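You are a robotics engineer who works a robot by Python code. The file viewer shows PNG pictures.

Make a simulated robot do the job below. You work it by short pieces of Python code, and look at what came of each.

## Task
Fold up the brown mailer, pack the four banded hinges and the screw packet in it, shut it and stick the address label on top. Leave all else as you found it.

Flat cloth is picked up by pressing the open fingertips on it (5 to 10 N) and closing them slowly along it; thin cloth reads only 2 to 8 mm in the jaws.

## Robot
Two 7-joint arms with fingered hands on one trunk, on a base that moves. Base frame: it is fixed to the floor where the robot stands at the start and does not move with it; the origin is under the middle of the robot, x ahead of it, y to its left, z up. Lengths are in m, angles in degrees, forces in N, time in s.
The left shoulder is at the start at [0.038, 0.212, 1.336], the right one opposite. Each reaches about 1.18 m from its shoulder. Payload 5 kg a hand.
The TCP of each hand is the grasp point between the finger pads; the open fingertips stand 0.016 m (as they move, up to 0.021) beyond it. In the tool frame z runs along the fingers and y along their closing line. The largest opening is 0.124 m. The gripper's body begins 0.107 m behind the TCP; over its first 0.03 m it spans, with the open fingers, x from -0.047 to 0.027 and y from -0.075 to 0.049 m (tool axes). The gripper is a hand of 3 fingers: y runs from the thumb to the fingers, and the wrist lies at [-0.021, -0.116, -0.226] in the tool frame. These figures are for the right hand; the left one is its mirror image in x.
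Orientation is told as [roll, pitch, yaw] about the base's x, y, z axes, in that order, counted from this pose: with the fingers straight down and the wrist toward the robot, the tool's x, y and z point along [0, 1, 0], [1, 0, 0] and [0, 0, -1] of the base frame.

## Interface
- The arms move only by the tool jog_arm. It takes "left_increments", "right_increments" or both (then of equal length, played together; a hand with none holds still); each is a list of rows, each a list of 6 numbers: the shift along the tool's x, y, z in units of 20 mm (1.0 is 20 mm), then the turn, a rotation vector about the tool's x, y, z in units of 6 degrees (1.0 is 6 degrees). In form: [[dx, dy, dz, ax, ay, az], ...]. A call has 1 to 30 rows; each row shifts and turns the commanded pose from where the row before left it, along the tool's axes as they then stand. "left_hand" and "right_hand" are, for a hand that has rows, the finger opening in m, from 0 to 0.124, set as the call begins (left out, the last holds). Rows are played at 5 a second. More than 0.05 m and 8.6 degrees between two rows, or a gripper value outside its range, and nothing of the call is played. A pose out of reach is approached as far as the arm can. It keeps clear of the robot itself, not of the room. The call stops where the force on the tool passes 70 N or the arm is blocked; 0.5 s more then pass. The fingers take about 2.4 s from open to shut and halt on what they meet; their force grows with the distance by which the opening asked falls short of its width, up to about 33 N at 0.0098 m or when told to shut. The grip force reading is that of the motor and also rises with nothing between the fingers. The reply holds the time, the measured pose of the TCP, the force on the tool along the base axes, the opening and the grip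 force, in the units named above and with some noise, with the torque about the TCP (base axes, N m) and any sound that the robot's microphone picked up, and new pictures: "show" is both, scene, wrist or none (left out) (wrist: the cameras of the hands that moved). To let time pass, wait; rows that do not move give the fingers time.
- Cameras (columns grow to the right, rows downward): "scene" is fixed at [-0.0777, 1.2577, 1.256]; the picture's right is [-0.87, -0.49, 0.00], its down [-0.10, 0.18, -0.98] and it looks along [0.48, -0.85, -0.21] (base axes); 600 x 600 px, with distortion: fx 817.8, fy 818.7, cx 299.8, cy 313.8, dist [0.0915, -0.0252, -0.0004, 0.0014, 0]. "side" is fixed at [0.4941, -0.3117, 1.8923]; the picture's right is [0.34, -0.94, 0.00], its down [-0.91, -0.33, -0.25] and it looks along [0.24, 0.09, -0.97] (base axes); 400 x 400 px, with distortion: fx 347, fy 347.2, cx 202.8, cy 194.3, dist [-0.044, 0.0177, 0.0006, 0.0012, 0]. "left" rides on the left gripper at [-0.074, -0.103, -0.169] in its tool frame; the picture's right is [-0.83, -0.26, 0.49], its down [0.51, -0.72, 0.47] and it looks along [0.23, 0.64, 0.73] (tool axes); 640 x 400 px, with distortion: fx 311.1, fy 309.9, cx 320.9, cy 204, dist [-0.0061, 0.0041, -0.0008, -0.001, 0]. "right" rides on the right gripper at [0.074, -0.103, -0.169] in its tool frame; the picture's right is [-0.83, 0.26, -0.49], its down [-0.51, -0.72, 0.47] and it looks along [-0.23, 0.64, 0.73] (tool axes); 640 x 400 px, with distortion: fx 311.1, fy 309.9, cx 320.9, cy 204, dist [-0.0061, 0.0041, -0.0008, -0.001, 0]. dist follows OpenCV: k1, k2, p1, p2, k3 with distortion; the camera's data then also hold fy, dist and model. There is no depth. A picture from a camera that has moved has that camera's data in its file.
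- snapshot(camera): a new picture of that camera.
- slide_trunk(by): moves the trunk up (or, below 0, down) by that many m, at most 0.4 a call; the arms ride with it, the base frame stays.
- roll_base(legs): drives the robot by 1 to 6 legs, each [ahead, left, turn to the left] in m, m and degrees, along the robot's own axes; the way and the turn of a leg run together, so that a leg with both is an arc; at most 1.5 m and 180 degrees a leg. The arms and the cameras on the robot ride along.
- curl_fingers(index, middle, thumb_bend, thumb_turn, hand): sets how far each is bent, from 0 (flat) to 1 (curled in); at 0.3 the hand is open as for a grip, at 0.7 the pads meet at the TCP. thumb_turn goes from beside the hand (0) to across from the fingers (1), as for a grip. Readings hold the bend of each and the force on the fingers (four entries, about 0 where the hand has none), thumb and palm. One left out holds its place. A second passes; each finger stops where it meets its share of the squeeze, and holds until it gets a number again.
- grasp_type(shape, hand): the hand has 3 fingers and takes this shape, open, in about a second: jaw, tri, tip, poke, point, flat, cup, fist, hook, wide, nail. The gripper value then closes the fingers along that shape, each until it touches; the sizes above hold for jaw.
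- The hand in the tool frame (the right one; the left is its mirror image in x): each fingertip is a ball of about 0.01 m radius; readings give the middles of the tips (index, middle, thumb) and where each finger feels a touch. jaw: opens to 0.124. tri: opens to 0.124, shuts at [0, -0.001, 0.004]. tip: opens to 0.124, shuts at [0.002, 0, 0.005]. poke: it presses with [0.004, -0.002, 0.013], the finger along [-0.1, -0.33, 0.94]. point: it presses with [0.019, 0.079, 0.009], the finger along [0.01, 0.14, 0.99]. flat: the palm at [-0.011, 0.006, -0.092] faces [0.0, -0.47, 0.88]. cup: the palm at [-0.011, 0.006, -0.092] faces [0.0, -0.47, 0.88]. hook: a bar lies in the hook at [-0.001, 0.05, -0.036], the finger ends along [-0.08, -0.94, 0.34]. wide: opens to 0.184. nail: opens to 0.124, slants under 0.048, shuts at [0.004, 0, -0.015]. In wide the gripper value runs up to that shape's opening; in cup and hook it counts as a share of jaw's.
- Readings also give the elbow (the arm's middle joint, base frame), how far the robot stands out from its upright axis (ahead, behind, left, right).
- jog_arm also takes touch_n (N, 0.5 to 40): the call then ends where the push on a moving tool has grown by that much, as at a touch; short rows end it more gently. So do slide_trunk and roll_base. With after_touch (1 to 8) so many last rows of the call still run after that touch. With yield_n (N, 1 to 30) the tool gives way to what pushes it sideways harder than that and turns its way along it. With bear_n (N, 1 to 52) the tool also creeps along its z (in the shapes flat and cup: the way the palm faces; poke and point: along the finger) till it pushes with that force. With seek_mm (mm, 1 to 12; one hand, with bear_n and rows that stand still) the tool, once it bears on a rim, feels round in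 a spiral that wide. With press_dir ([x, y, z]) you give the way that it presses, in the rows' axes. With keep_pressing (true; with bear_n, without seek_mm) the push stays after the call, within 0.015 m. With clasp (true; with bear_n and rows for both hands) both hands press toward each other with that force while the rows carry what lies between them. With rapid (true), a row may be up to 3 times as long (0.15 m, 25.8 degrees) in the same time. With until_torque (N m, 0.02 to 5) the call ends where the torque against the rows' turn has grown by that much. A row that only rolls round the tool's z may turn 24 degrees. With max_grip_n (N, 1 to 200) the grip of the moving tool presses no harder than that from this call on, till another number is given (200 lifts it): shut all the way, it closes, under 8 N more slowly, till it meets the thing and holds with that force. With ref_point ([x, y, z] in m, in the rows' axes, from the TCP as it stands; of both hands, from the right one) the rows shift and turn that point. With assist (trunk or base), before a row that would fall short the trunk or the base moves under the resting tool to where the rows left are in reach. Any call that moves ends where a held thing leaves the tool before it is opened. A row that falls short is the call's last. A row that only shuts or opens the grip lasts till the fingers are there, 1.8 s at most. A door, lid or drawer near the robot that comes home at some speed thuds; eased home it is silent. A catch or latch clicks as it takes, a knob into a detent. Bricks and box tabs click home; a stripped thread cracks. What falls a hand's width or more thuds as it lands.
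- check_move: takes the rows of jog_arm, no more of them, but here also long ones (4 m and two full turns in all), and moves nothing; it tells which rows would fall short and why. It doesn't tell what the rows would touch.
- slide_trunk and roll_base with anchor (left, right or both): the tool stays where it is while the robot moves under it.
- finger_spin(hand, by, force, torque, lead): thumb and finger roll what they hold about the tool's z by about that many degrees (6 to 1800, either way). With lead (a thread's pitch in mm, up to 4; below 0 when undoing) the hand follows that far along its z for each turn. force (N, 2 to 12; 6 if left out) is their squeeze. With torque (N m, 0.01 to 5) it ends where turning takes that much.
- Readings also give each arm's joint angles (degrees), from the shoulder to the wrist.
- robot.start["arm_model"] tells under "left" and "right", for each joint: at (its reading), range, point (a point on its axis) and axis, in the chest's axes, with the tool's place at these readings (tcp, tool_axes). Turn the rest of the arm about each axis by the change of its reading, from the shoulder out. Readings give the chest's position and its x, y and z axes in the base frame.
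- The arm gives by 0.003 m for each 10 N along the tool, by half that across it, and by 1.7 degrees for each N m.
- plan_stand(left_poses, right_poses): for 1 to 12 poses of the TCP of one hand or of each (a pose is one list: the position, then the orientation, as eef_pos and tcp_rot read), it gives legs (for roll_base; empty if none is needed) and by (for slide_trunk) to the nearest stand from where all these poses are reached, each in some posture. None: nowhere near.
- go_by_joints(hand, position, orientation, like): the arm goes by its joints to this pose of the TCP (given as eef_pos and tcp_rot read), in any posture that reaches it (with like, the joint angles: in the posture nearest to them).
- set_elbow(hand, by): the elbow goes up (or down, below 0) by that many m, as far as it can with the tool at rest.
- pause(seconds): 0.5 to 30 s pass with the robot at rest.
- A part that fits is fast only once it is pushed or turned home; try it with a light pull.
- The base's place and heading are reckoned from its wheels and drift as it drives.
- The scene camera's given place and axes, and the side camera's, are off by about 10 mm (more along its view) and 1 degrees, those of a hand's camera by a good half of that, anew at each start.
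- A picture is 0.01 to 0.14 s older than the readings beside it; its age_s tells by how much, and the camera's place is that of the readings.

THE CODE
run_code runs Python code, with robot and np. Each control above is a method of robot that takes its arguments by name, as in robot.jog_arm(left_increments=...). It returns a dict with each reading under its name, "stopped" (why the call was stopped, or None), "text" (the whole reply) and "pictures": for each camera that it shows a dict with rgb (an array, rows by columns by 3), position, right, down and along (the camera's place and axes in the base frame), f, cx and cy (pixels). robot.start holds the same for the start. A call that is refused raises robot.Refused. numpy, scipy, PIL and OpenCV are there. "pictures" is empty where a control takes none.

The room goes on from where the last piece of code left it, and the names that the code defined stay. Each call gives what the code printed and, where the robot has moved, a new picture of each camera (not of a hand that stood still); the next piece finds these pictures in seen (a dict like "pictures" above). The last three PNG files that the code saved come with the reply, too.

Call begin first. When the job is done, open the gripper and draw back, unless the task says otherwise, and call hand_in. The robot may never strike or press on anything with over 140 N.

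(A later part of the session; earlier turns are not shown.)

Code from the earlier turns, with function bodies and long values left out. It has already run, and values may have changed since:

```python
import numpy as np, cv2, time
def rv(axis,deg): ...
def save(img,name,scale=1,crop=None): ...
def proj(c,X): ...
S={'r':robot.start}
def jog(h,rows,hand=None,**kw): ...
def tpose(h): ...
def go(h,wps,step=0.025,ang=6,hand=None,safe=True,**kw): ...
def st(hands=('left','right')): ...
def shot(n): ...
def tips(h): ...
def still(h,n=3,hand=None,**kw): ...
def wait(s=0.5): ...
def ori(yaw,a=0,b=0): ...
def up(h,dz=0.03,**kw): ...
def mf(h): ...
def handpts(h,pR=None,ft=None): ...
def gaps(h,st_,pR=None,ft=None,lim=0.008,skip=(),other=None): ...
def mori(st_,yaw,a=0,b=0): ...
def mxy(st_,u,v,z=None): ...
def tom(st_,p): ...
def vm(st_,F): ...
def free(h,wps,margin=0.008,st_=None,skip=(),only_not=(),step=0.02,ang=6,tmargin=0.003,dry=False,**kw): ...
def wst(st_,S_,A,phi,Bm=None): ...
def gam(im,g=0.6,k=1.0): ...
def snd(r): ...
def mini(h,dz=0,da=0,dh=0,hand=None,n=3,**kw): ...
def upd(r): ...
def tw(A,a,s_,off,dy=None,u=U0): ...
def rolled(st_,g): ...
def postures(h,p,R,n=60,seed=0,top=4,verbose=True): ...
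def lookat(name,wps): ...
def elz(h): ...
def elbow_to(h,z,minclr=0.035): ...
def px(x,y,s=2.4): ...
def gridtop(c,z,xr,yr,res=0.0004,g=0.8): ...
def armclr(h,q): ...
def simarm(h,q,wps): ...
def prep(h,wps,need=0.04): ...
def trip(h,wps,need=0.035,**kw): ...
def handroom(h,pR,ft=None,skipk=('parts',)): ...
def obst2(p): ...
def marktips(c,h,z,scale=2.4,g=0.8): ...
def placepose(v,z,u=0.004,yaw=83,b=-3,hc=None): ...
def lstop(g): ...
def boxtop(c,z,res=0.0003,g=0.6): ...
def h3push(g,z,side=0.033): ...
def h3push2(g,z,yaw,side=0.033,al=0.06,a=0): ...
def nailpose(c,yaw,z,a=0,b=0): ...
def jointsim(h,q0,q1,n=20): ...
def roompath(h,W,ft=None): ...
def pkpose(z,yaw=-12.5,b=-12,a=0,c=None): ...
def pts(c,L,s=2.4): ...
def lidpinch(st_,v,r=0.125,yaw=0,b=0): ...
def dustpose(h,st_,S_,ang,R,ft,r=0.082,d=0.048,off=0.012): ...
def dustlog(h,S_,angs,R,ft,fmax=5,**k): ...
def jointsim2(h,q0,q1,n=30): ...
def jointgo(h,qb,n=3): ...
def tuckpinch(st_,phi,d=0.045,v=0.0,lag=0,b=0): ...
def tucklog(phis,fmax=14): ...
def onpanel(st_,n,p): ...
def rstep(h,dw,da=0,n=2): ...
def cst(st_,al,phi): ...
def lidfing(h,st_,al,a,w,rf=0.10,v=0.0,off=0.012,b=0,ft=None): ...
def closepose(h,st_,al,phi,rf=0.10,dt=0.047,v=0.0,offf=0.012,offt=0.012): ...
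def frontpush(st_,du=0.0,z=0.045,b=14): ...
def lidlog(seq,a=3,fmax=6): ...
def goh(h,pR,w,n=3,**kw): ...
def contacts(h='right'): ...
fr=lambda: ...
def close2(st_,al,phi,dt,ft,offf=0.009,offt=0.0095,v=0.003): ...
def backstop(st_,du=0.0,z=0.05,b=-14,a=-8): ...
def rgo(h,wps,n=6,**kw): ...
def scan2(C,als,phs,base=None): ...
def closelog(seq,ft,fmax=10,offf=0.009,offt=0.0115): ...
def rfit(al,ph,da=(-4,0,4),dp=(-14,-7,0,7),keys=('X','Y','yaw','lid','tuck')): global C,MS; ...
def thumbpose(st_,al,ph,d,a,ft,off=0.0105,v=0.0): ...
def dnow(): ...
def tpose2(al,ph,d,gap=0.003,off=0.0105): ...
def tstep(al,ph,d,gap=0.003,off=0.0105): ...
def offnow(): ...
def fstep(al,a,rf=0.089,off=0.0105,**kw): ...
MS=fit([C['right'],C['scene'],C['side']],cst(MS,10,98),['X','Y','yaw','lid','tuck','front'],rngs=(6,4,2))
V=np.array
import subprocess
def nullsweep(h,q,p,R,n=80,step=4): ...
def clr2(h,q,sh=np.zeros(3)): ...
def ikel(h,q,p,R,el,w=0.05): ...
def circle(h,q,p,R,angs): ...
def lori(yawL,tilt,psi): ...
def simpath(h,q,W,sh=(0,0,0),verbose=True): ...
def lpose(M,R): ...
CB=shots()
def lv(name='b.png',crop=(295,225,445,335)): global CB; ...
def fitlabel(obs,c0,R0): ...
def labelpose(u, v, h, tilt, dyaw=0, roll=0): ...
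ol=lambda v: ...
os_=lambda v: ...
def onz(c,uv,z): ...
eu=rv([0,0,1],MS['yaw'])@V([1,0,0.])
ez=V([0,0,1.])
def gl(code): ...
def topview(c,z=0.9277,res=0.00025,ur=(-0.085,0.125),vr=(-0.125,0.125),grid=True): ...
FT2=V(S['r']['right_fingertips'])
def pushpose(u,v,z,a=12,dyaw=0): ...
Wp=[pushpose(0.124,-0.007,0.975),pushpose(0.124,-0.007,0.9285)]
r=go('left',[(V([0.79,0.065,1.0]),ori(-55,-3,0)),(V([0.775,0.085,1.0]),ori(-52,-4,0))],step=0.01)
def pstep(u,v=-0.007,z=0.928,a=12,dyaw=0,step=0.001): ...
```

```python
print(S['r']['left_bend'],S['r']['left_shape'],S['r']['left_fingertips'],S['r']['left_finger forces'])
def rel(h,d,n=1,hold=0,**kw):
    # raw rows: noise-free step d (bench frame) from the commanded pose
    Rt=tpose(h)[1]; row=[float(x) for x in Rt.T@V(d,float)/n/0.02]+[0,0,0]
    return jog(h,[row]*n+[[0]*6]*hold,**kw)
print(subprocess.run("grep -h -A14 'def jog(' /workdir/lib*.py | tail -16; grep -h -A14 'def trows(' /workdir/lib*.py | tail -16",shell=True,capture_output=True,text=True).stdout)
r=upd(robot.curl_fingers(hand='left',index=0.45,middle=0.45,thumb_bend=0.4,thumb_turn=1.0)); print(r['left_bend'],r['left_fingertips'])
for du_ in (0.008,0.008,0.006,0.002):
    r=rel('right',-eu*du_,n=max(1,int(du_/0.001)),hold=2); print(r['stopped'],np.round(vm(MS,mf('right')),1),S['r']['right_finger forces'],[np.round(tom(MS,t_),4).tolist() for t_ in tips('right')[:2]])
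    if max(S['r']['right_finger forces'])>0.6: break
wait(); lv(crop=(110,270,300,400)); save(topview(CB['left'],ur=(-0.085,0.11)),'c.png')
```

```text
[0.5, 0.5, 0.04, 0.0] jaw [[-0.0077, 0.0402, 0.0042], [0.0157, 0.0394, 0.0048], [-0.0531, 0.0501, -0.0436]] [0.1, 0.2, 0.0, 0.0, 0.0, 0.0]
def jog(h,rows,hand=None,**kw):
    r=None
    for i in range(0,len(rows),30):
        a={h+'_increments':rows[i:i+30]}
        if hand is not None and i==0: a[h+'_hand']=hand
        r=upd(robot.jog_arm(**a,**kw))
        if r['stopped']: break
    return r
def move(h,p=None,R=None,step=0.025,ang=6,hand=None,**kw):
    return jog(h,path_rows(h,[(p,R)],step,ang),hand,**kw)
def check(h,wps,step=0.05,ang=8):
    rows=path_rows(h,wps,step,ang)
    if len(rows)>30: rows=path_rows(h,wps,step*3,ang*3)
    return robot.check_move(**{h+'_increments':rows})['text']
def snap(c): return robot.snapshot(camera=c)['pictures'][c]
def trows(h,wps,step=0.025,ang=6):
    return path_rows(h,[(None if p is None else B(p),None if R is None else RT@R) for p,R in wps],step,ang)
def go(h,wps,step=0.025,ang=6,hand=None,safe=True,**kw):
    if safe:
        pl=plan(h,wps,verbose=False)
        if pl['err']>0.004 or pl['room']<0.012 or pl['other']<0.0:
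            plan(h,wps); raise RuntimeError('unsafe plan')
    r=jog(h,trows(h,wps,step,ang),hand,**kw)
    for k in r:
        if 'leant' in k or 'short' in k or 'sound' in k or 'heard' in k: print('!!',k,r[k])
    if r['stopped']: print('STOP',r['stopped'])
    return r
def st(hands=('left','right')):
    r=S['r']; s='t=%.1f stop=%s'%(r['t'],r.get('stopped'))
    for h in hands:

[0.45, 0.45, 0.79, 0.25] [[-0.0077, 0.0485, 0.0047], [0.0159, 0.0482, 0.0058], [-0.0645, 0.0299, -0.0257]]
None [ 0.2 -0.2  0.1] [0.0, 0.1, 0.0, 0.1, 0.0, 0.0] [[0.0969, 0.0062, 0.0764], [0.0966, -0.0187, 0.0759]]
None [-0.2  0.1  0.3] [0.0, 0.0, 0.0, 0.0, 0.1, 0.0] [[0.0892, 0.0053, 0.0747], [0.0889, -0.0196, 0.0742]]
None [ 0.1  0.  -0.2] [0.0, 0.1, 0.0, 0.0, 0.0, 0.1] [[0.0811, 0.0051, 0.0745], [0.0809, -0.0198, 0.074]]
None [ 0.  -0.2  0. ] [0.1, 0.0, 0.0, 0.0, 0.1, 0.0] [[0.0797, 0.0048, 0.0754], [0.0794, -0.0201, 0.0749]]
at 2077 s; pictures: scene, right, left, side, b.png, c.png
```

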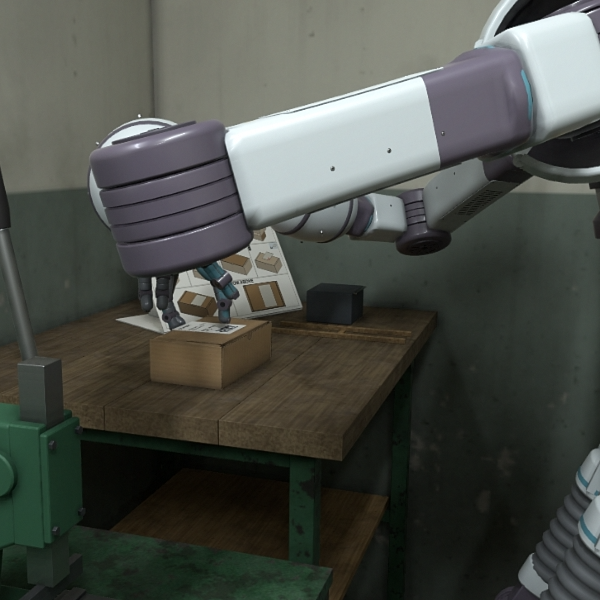

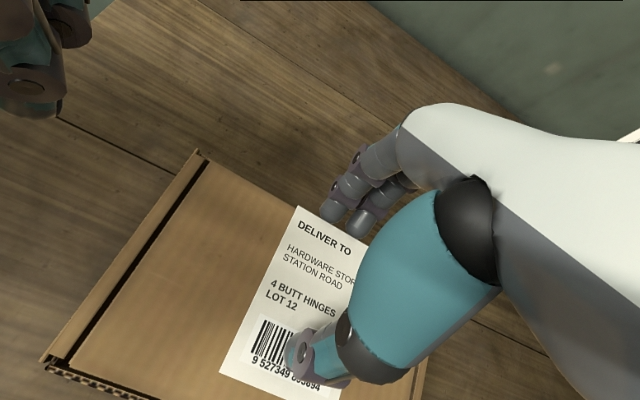

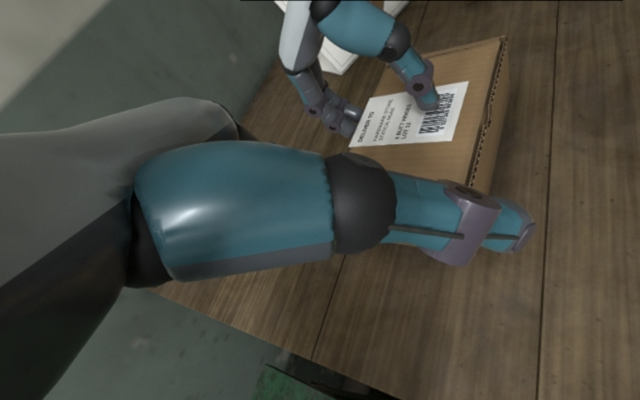

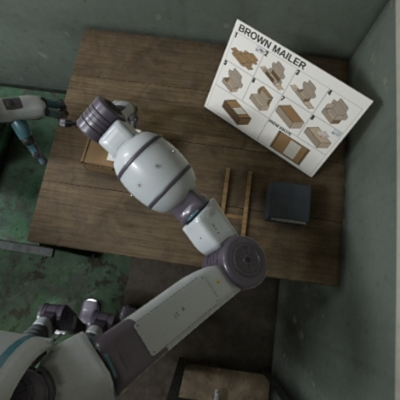

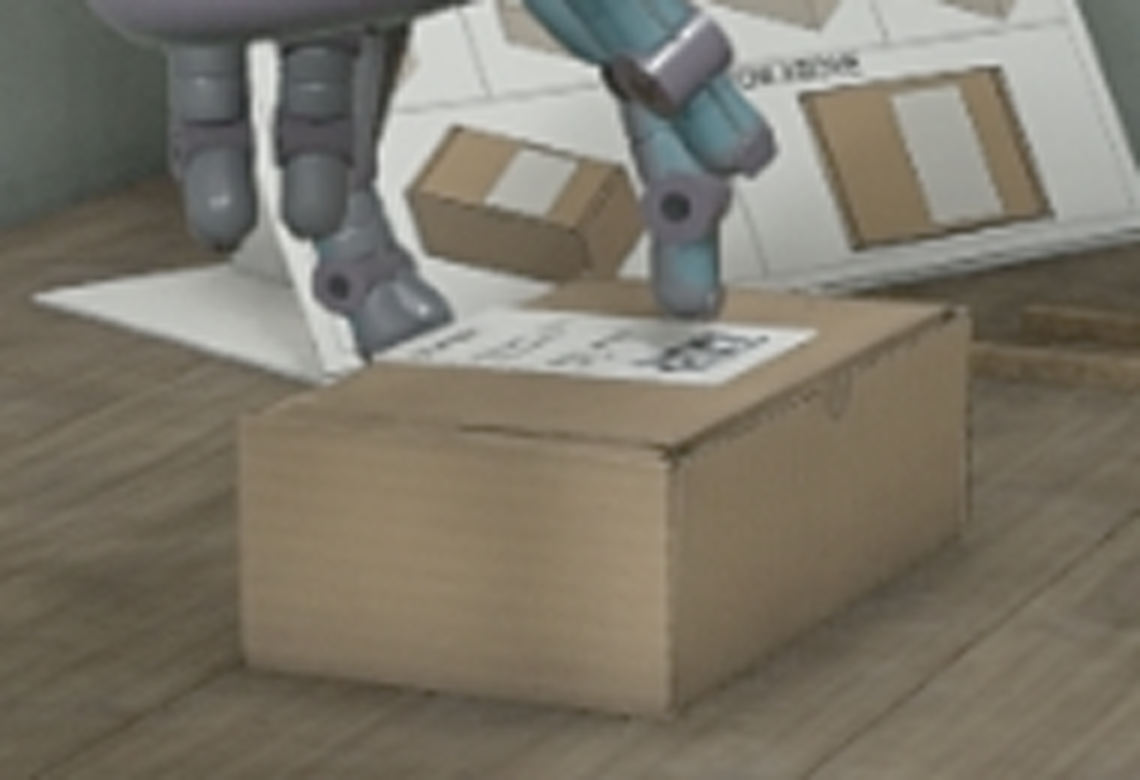

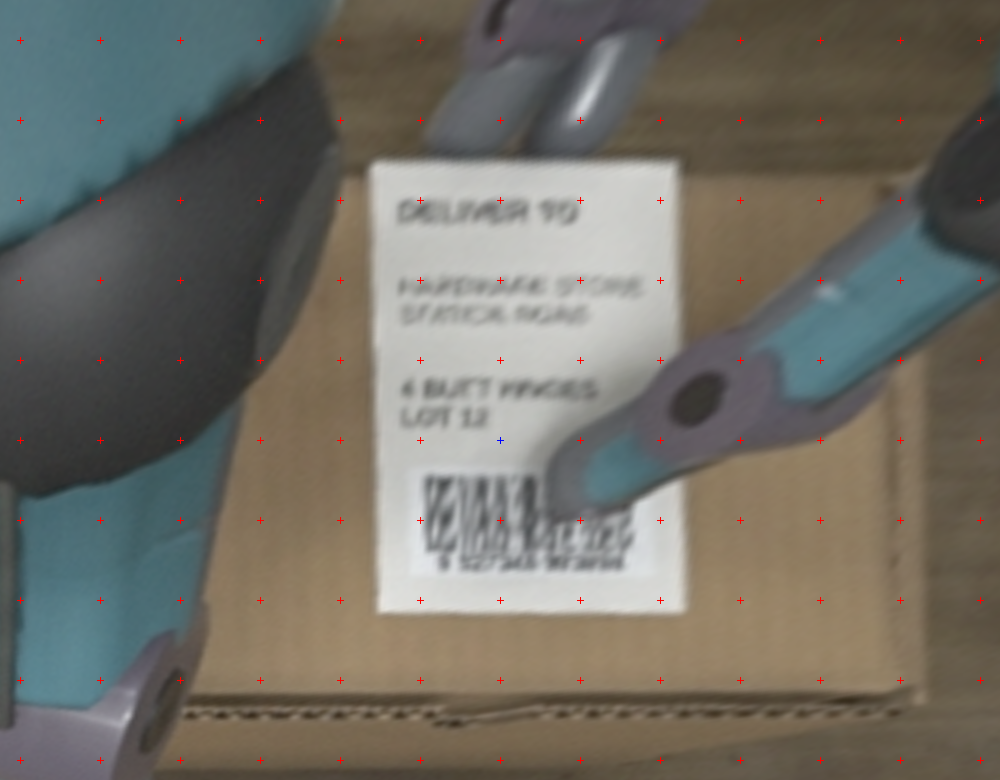

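```python
for k_ in range(6):
    r=rel('right',-eu*0.0008,n=1,hold=3); print(r['stopped'],np.round(vm(MS,mf('right')),1),S['r']['right_finger forces'],[np.round(tom(MS,t_),4).tolist() for t_ in tips('right')[:2]])
    if max(S['r']['right_finger forces'])>0.4: break
rel('right',eu*0.004,n=2,hold=1); rel('right',ez*0.022,n=5,hold=1)
r=upd(robot.curl_fingers(hand='left',index=0.45,middle=0.45,thumb_bend=0.4,thumb_turn=1.0)); wait(1.5); print(S['r']['left_bend'],S['r']['left_fingertips'])
lv(crop=(110,270,300,400)); save(topview(CB['left'],ur=(-0.085,0.11)),'c.png')
```

```text
None [-0.1  0.1  0.3] [0.0, 0.0, 0.0, 0.1, 0.1, 0.0] [[0.0797, 0.0048, 0.0754], [0.0794, -0.0201, 0.0749]]
None [-0.1  0.1  0.1] [0.1, 0.1, 0.0, 0.0, 0.1, 0.1] [[0.0797, 0.0059, 0.075], [0.0795, -0.019, 0.0745]]
None [ 0.2 -0.4  0.2] [0.0, 0.0, 0.0, 0.0, 0.1, 0.0] [[0.0774, 0.0051, 0.0758], [0.0771, -0.0198, 0.0753]]
None [-0.1 -0.1 -0.1] [0.0, 0.0, 0.0, 0.0, 0.0, 0.0] [[0.0774, 0.0051, 0.0758], [0.0771, -0.0198, 0.0753]]
None [ 0.8 -0.3 -0.5] [0.3, 0.5, 0.0, 0.0, 0.0, 0.0] [[0.0765, 0.0059, 0.0756], [0.0762, -0.019, 0.0751]]
[0.45, 0.45, 0.4, 0.99] [[-0.0077, 0.0485, 0.0047], [0.0159, 0.0482, 0.0058], [0.0007, -0.0571, 0.0037]]
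at 2088 s; pictures: scene, right, left, side, b.png, c.png
```

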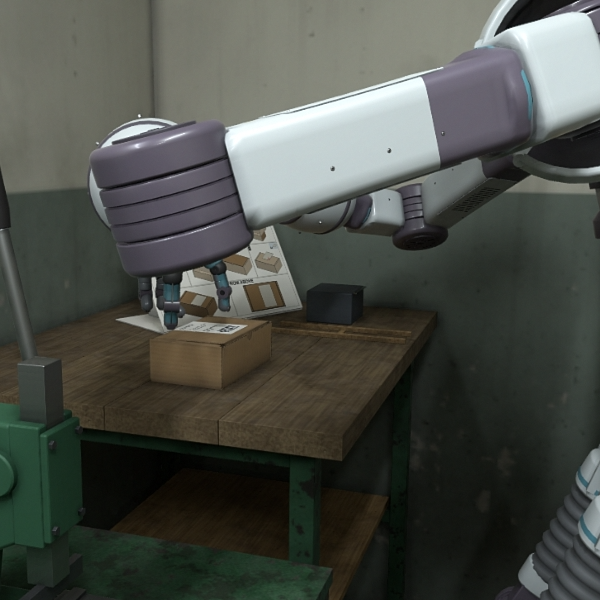

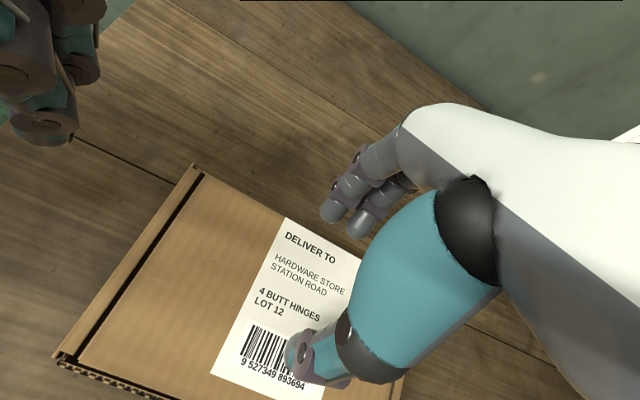

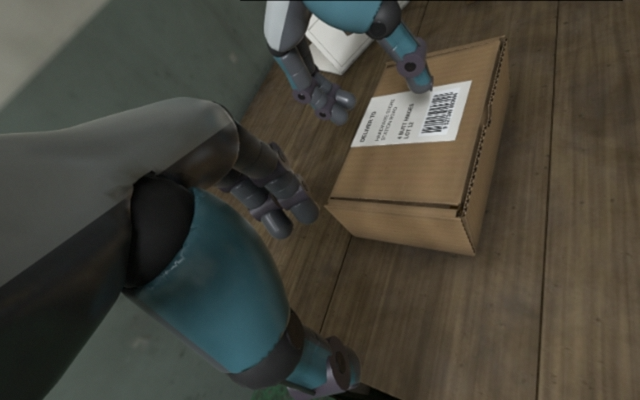

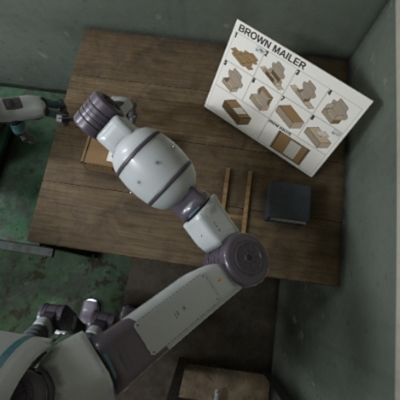

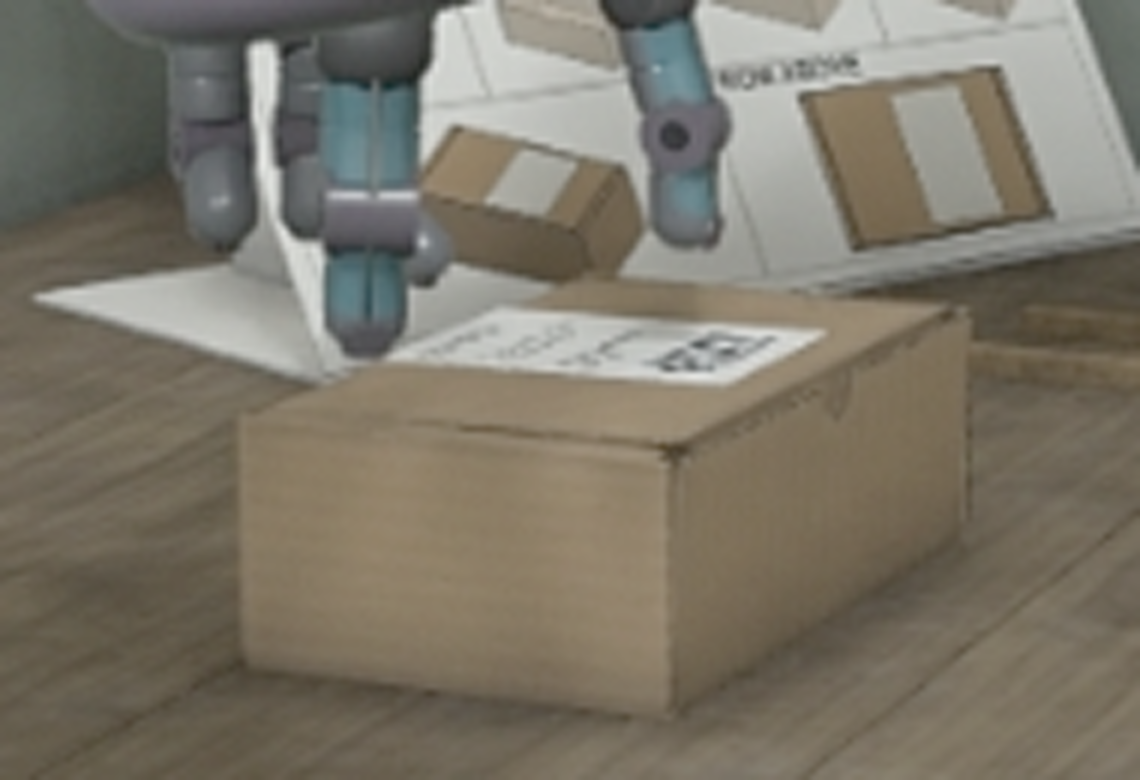

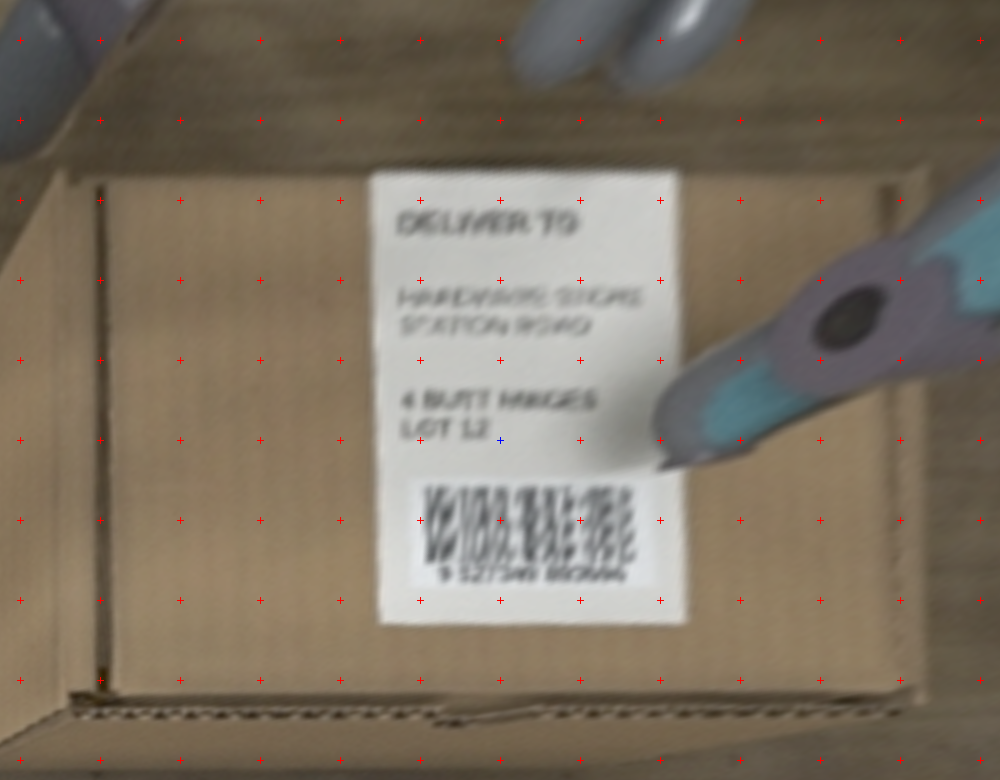

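```python
def tm(h='right'): return [np.round(tom(MS,t_),4).tolist() for t_ in tips(h)[:2]]
go('right',[pushpose(0.08,-0.007,0.952),pushpose(0.055,-0.073,0.952),pushpose(0.055,-0.073,0.9445)],step=0.008); wait()
for k_ in range(16):
    r=rel('right',-ez*0.0005,n=1,hold=2); ff_=S['r']['right_finger forces']; print(ff_[:2],tm(),S['last'].get('right_touch'))
    if max(ff_[:2])>1.2: break
lv(crop=(110,270,300,400))
save(gam(CB['left']['rgb'],0.7),'a.png',5,(290,20,450,180))
rel('right',ez*0.01,n=3,hold=1)
```

```text
[0.1, 0.0] [[0.0546, -0.0613, 0.0934], [0.0539, -0.0859, 0.0934]] None
[0.1, 0.0] [[0.0562, -0.06, 0.0934], [0.0555, -0.0846, 0.0934]] None
[0.0, 0.0] [[0.0562, -0.0601, 0.0934], [0.0555, -0.0847, 0.0934]] None
[0.1, 0.0] [[0.0557, -0.06, 0.0908], [0.055, -0.0846, 0.0908]] None
[0.0, 0.0] [[0.0549, -0.0607, 0.0894], [0.0542, -0.0853, 0.0894]] None
[0.0, 0.0] [[0.0555, -0.0595, 0.09], [0.0548, -0.0841, 0.09]] None
[0.0, 0.0] [[0.0555, -0.0596, 0.0901], [0.0548, -0.0842, 0.0901]] None
[0.1, 0.0] [[0.0558, -0.059, 0.0886], [0.0551, -0.0836, 0.0886]] None
[0.0, 0.0] [[0.0558, -0.059, 0.0887], [0.0551, -0.0836, 0.0887]] None
[0.0, 0.0] [[0.0551, -0.0607, 0.0883], [0.0544, -0.0854, 0.0883]] None
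[0.1, 0.0] [[0.0551, -0.0607, 0.0883], [0.0544, -0.0854, 0.0883]] None
[0.1, 0.0] [[0.0556, -0.06, 0.0876], [0.0549, -0.0846, 0.0876]] None
[0.0, 0.1] [[0.0556, -0.0593, 0.0857], [0.0548, -0.0839, 0.0857]] None
[0.0, 0.0] [[0.0556, -0.0592, 0.0858], [0.0549, -0.0838, 0.0858]] None
[0.0, 0.0] [[0.0552, -0.06, 0.0863], [0.0545, -0.0846, 0.0863]] None
[0.5, 0.1] [[0.0568, -0.0597, 0.0855], [0.0561, -0.0843, 0.0855]] [[0.0141, 0.0541, 0.0156], None, None]
at 2103 s; pictures: scene, right, side, b.png, a.png
```

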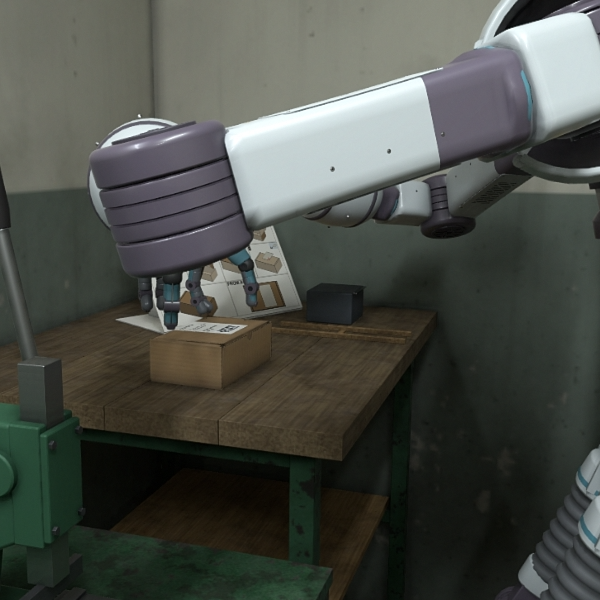

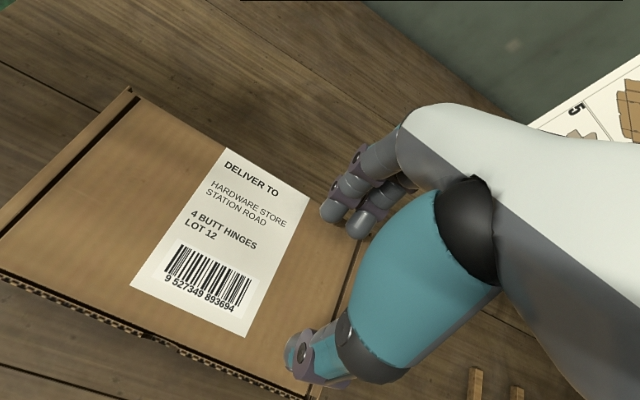

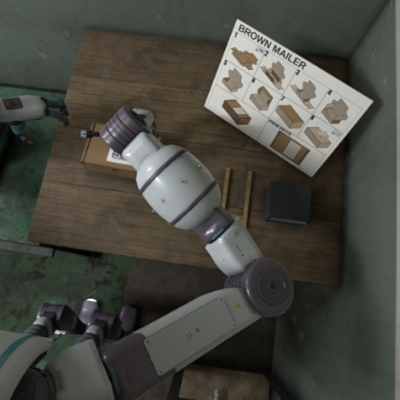

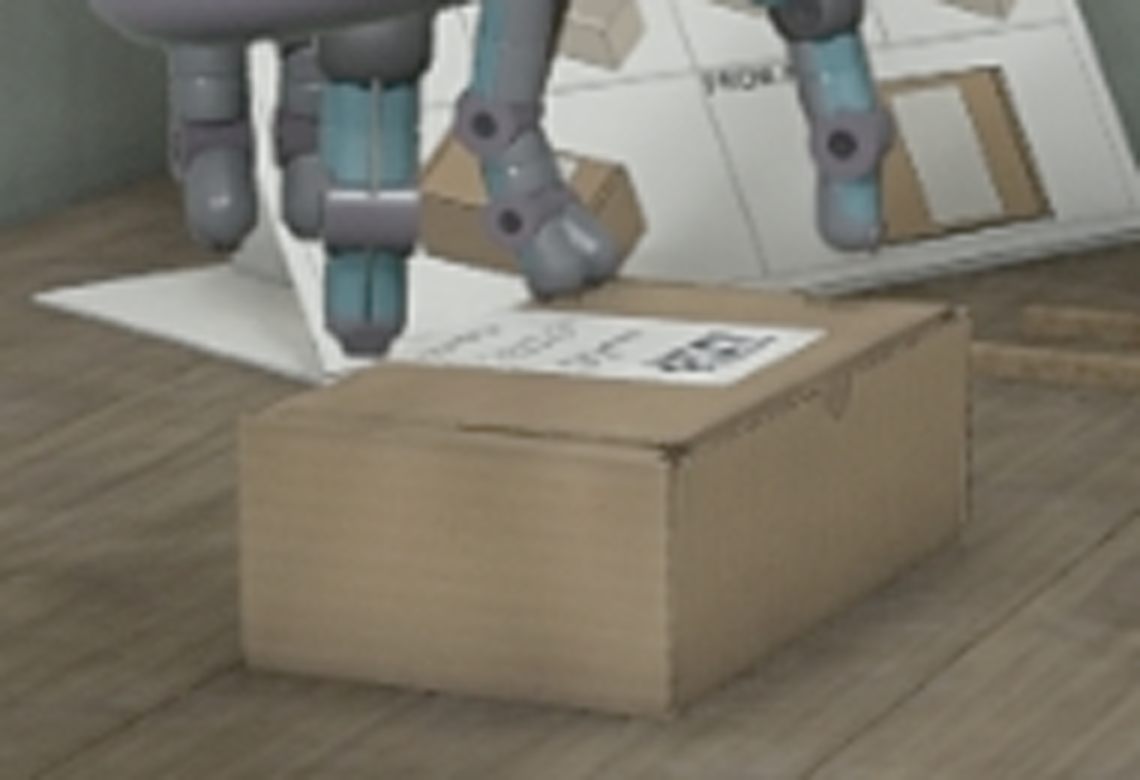

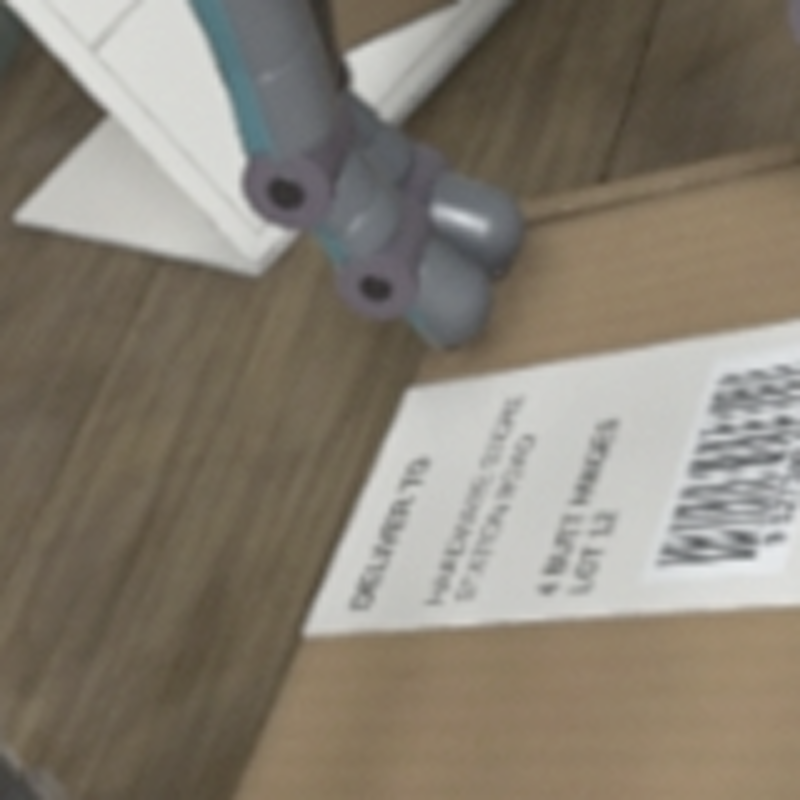

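```python
def ledge(show=False):
    import cv2
    c=shot('left'); im=topview(c,ur=(-0.085,0.11),grid=False); g=im.astype(float).min(2)
    # bright label columns at its left part (not hidden by fingers)
    out=[]
    for v_ in (0.026,0.018,-0.035):
        j=int((0.125-v_)/0.00025); col=g[:,j-4:j+5].mean(1); idx=np.where(col>150)[0]
        out.append((round(0.11-idx.min()*0.00025,4),round(0.11-idx.max()*0.00025,4)) if len(idx) else None)
    if show: save(topview(c,ur=(-0.085,0.11)),'c.png')
    return out
print(ledge())
go('right',[pushpose(0.056,-0.073,0.952),pushpose(0.082,-0.008,0.952),pushpose(0.082,-0.008,0.9378)],step=0.006); wait(); print(tm())
for k_ in range(14):
    z_=np.mean([t_[2] for t_ in tm()]); ff_=S['r']['right_finger forces']
    dz_=0.0005 if max(ff_[:2])>0.8 else float(np.clip(0.0854-z_,-0.0005,0.0005))*0.6
    r=rel('right',-eu*(0.0 if max(ff_[:2])>1.5 else 0.0015)+ez*dz_,n=1,hold=2); ff_=S['r']['right_finger forces']; print(ff_[:2],tm(),S['last'].get('right_touch'))
    if max(ff_[:2])>3 or tm()[0][0]<0.0625: break
print(ledge(True))
lv(crop=(110,270,300,400))
save(gam(CB['left']['rgb'],0.7),'a.png',5,(290,20,450,180))
```

```text
[(np.float64(0.0662), np.float64(-0.0458)), (np.float64(0.0662), np.float64(-0.0458)), (np.float64(0.0662), np.float64(-0.0458))]
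[[0.0812, 0.0049, 0.0857], [0.0805, -0.0197, 0.0859]]
[0.1, 0.0] [[0.0792, 0.0056, 0.0871], [0.0785, -0.019, 0.0873]] None
[0.0, 0.0] [[0.077, 0.0047, 0.0871], [0.0763, -0.0199, 0.0873]] None
[0.1, 0.0] [[0.0764, 0.0045, 0.0862], [0.0757, -0.0201, 0.0864]] None
[0.0, 0.0] [[0.0754, 0.0044, 0.0859], [0.0747, -0.0202, 0.0861]] None
[0.0, 0.0] [[0.0737, 0.0043, 0.0862], [0.0731, -0.0203, 0.0864]] None
[0.0, 0.0] [[0.0733, 0.0036, 0.0868], [0.0726, -0.021, 0.087]] None
[0.0, 0.1] [[0.0704, 0.0044, 0.0847], [0.0697, -0.0202, 0.0849]] None
[0.0, 0.4] [[0.0688, 0.0052, 0.0838], [0.0693, -0.0196, 0.0839]] [None, [-0.0219, 0.0488, 0.0162], None]
[0.1, 0.5] [[0.0677, 0.0047, 0.0843], [0.0673, -0.0192, 0.0848]] [None, [-0.0105, 0.0478, 0.016], None]
[0.0, 0.3] [[0.0655, 0.0048, 0.0857], [0.066, -0.0181, 0.0855]] None
[0.5, 0.0] [[0.0635, 0.0038, 0.0858], [0.064, -0.0191, 0.0856]] [[0.0141, 0.0538, 0.0163], None, None]
[1.5, 0.0] [[0.062, 0.0043, 0.0859], [0.0639, -0.0183, 0.0867]] [[0.0142, 0.0537, 0.0157], None, None]
[(np.float64(0.0595), np.float64(-0.0522)), (np.float64(0.0588), np.float64(-0.0522)), (np.float64(0.0842), np.float64(-0.0532))]
at 2116 s; pictures: scene, right, side, c.png, b.png, a.png
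```

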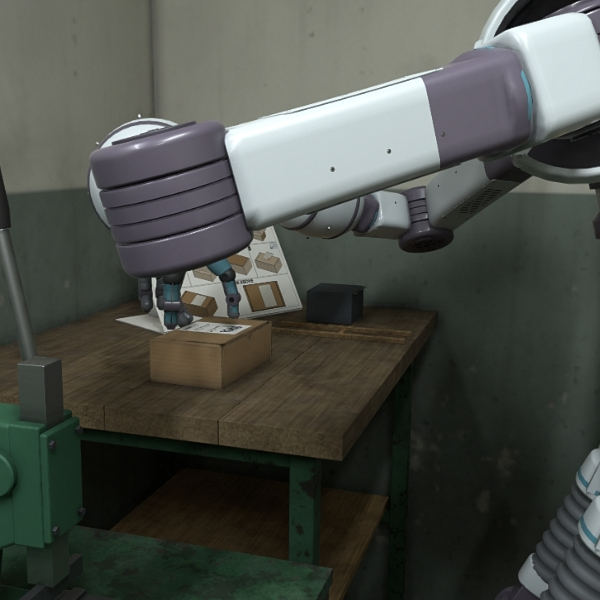

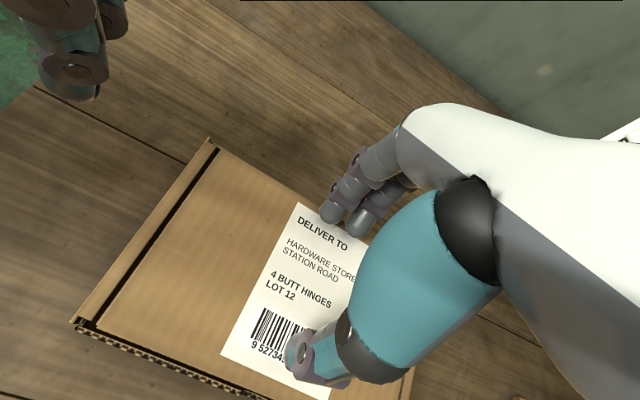

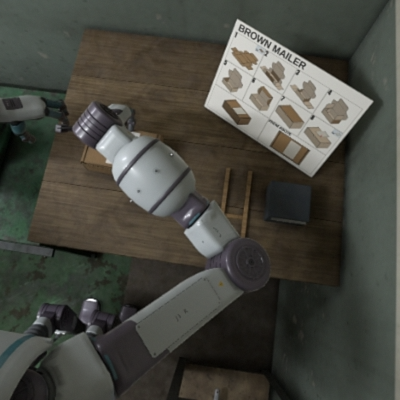

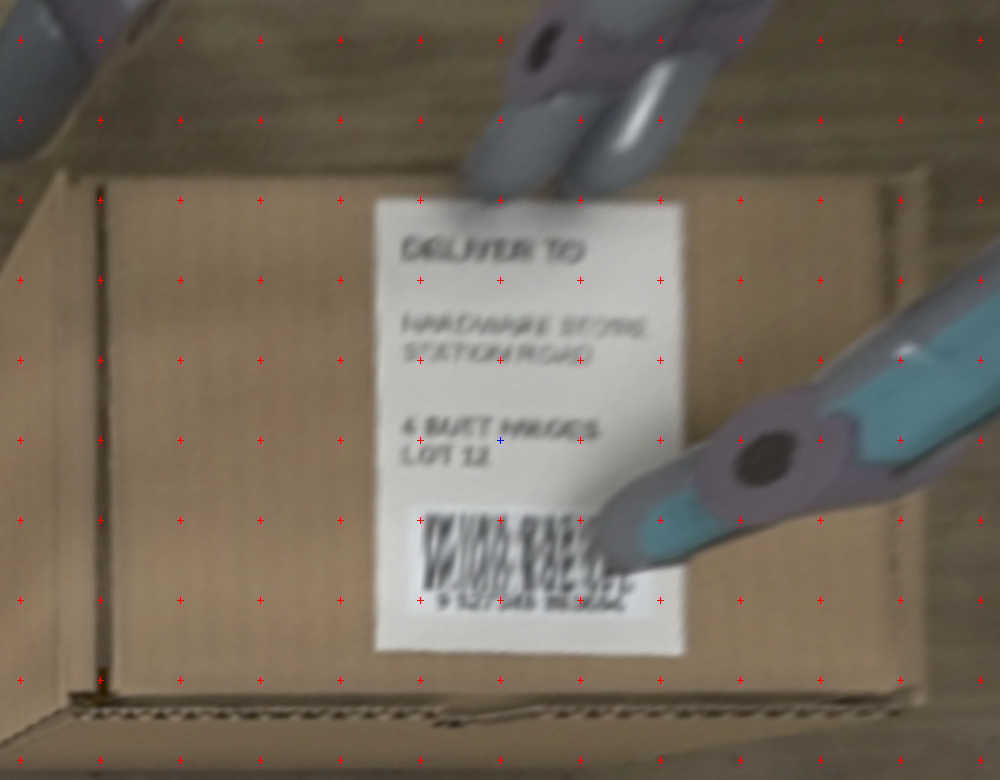

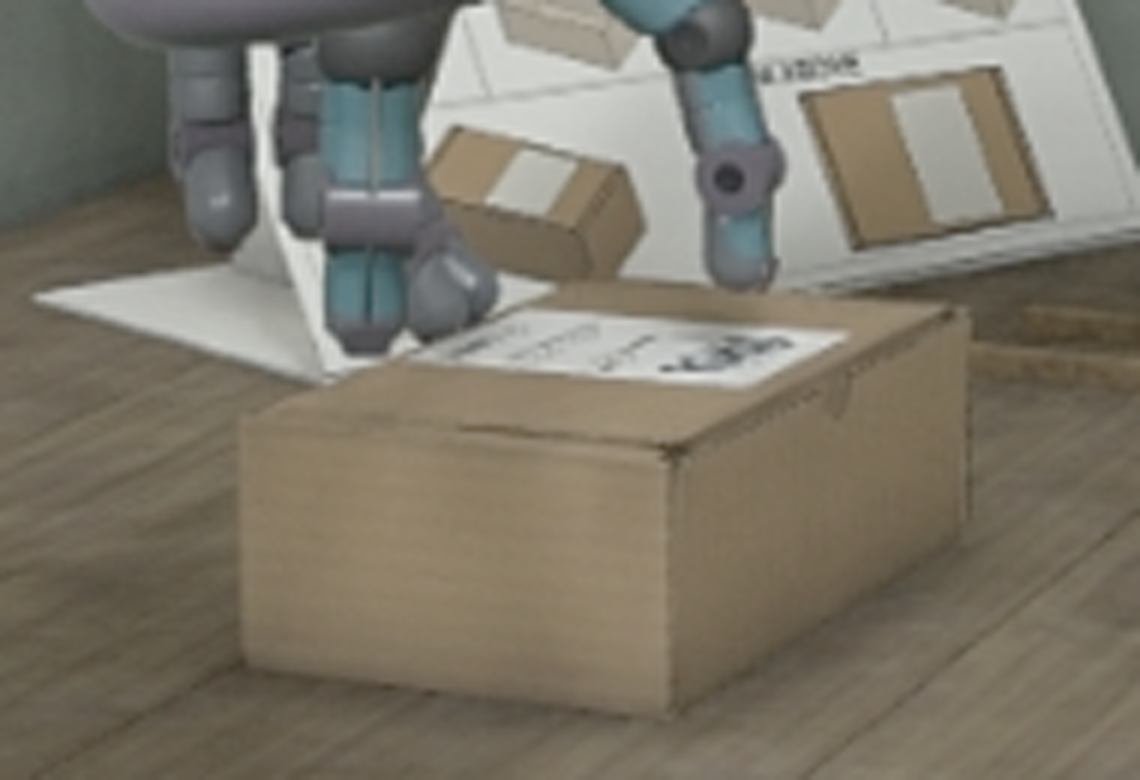

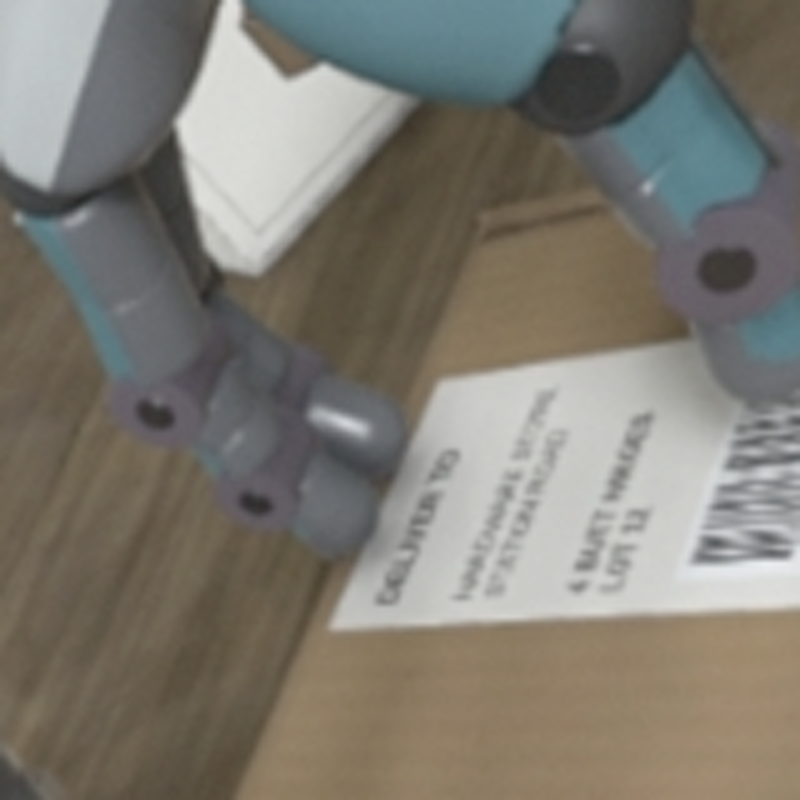

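```python
rel('right',eu*0.002+ez*0.003,n=2,hold=1); rel('right',ez*0.015,n=4,hold=1); wait(); print(ledge())
def dab(u,v,N=8,hold=2.0,zup=0.948):
    rgo('right',[pushpose(u,v,zup),pushpose(u,v,0.9415)],step=0.008); out=None
    for k_ in range(22):
        ff_=S['r']['right_finger forces']; f_=ff_[0]+ff_[1]
        if k_ and f_>=N: break
        r=rel('right',-ez*(0.001 if f_<N-3 else 0.0006),n=1,hold=2)
        if tm()[0][2]<0.079: print('deep'); break
    wait(hold); print('dab',u,v,'F',np.round(vm(MS,mf('right')),1),S['r']['right_finger forces'][:2],tm(),S['last'].get('heard'))
    rel('right',ez*0.004,n=2); rel('right',ez*0.008,n=2,hold=1)
dab(0.003,-0.007,8,3.0)
print(ledge(True)); lv(crop=(110,270,300,400))
```

```text
[(np.float64(0.06), np.float64(-0.0525)), (np.float64(0.0598), np.float64(-0.0525)), (np.float64(0.059), np.float64(-0.0535))]
dab 0.003 -0.007 F [-0.7 -1.3  8.2] [6.7, 0.8] [[0.002, 0.0046, 0.0862], [0.002, -0.019, 0.0872]] None
[(np.float64(0.0592), np.float64(-0.053)), (np.float64(0.0592), np.float64(-0.053)), (np.float64(0.0015), np.float64(-0.0538))]
at 2133 s; pictures: scene, right, side, c.png, b.png
```

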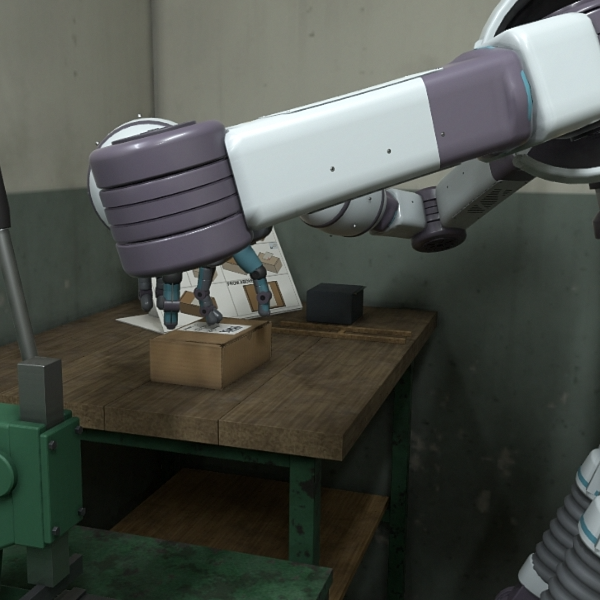

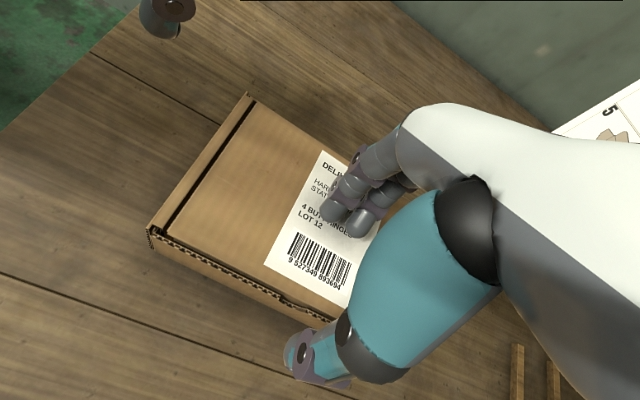

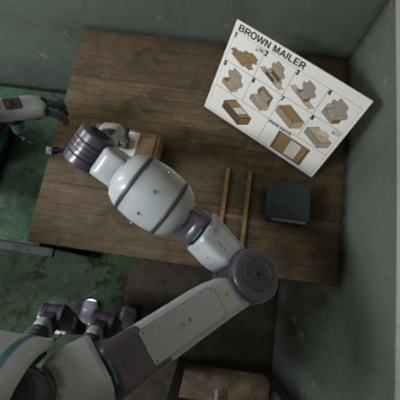

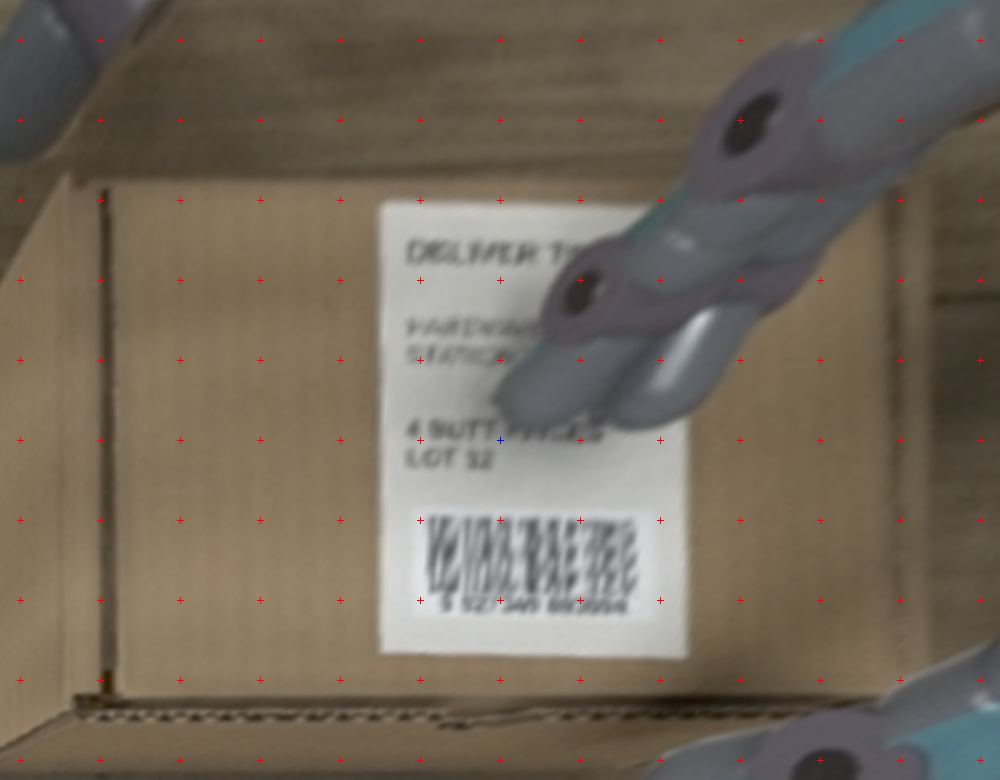

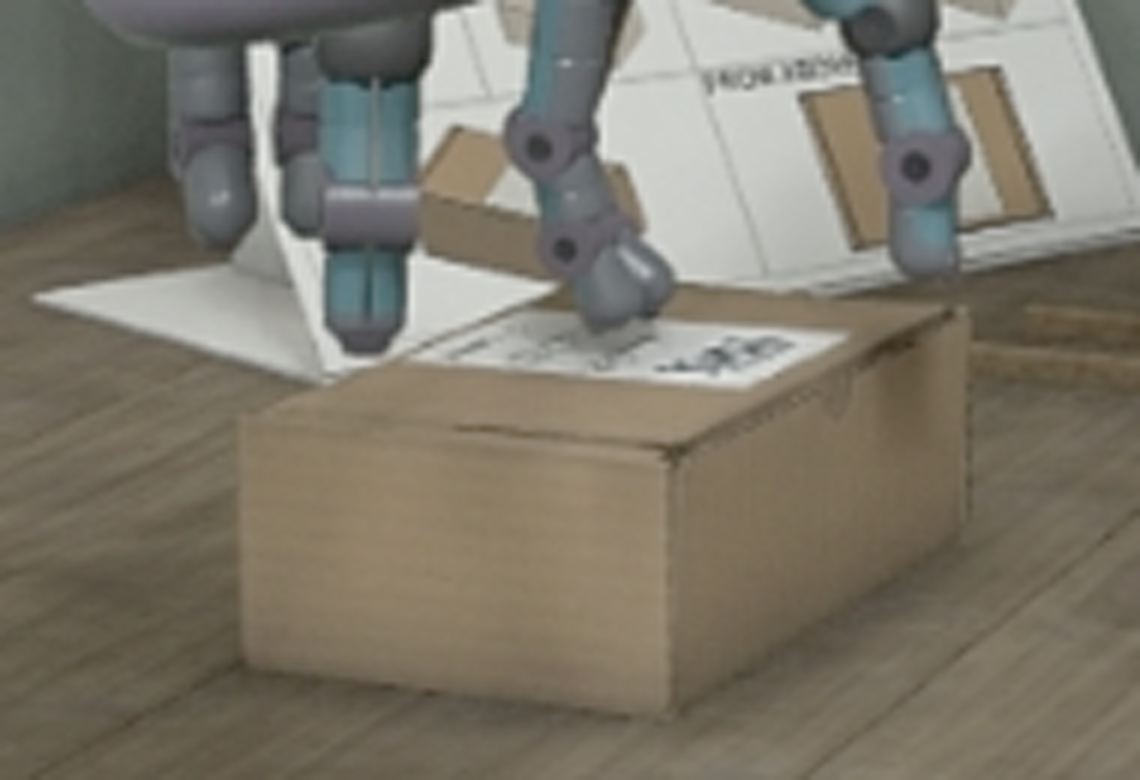

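```python
print(S['r']['right_joint angles'])
simpath('right',S['r']['right_joint angles'],[pushpose(-0.04,0.008,0.94),pushpose(-0.04,-0.047,0.94)])
for u_,v_ in [(0.044,0.007),(0.044,-0.02),(0.044,-0.047),(0.003,-0.047),(0.003,-0.02),(0.003,0.007)]:
    dab(u_,v_,7,1.5)
print(ledge(True)); lv(crop=(110,270,300,400))
```

```text
[60.9, 47.8, -53.8, 124.2, 42.6, -94.2, 62.6]
[ 0.685 -0.093  0.955] (0.151, 'upper', 'rack') (0.172, 'palm') e0.0000 mg14 [59, 48, -55, 129, 40, -97, 67] [ 0.43 -0.5   1.1 ]
[ 0.682 -0.148  0.955] (0.14, 'upper', 'rack') (0.172, 'palm') e0.0000 mg13 [57, 55, -52, 130, 43, -91, 64] [ 0.39 -0.54  1.12]
dab 0.044 0.007 F [0.2 0.3 6.7] [7.2, 0.0] [[0.0442, 0.0199, 0.0868], [0.044, -0.0055, 0.0874]] None
dab 0.044 -0.02 F [0.9 0.8 8.2] [6.6, 1.5] [[0.0439, -0.0083, 0.0852], [0.0439, -0.0316, 0.0852]] None
dab 0.044 -0.047 F [-1.5 -0.1  8.6] [7.7, 0.4] [[0.0451, -0.0349, 0.0852], [0.0457, -0.0591, 0.0848]] None
dab 0.003 -0.047 F [-1.6 -1.4  8.3] [8.1, 0.0] [[0.0023, -0.0343, 0.0866], [0.002, -0.059, 0.0867]] None
dab 0.003 -0.02 F [-0.2 -0.1  7.3] [7.2, 0.0] [[0.0024, -0.0072, 0.0861], [0.0037, -0.0305, 0.0851]] None
dab 0.003 0.007 F [-0.4  0.6  7.6] [7.5, 0.1] [[0.0014, 0.0184, 0.0853], [0.0039, -0.0054, 0.0863]] None
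[(np.float64(0.058), np.float64(-0.0548)), (np.float64(0.0578), np.float64(-0.055)), (np.float64(0.0308), np.float64(-0.0548))]
at 2202 s; pictures: scene, right, side, c.png, b.png
```

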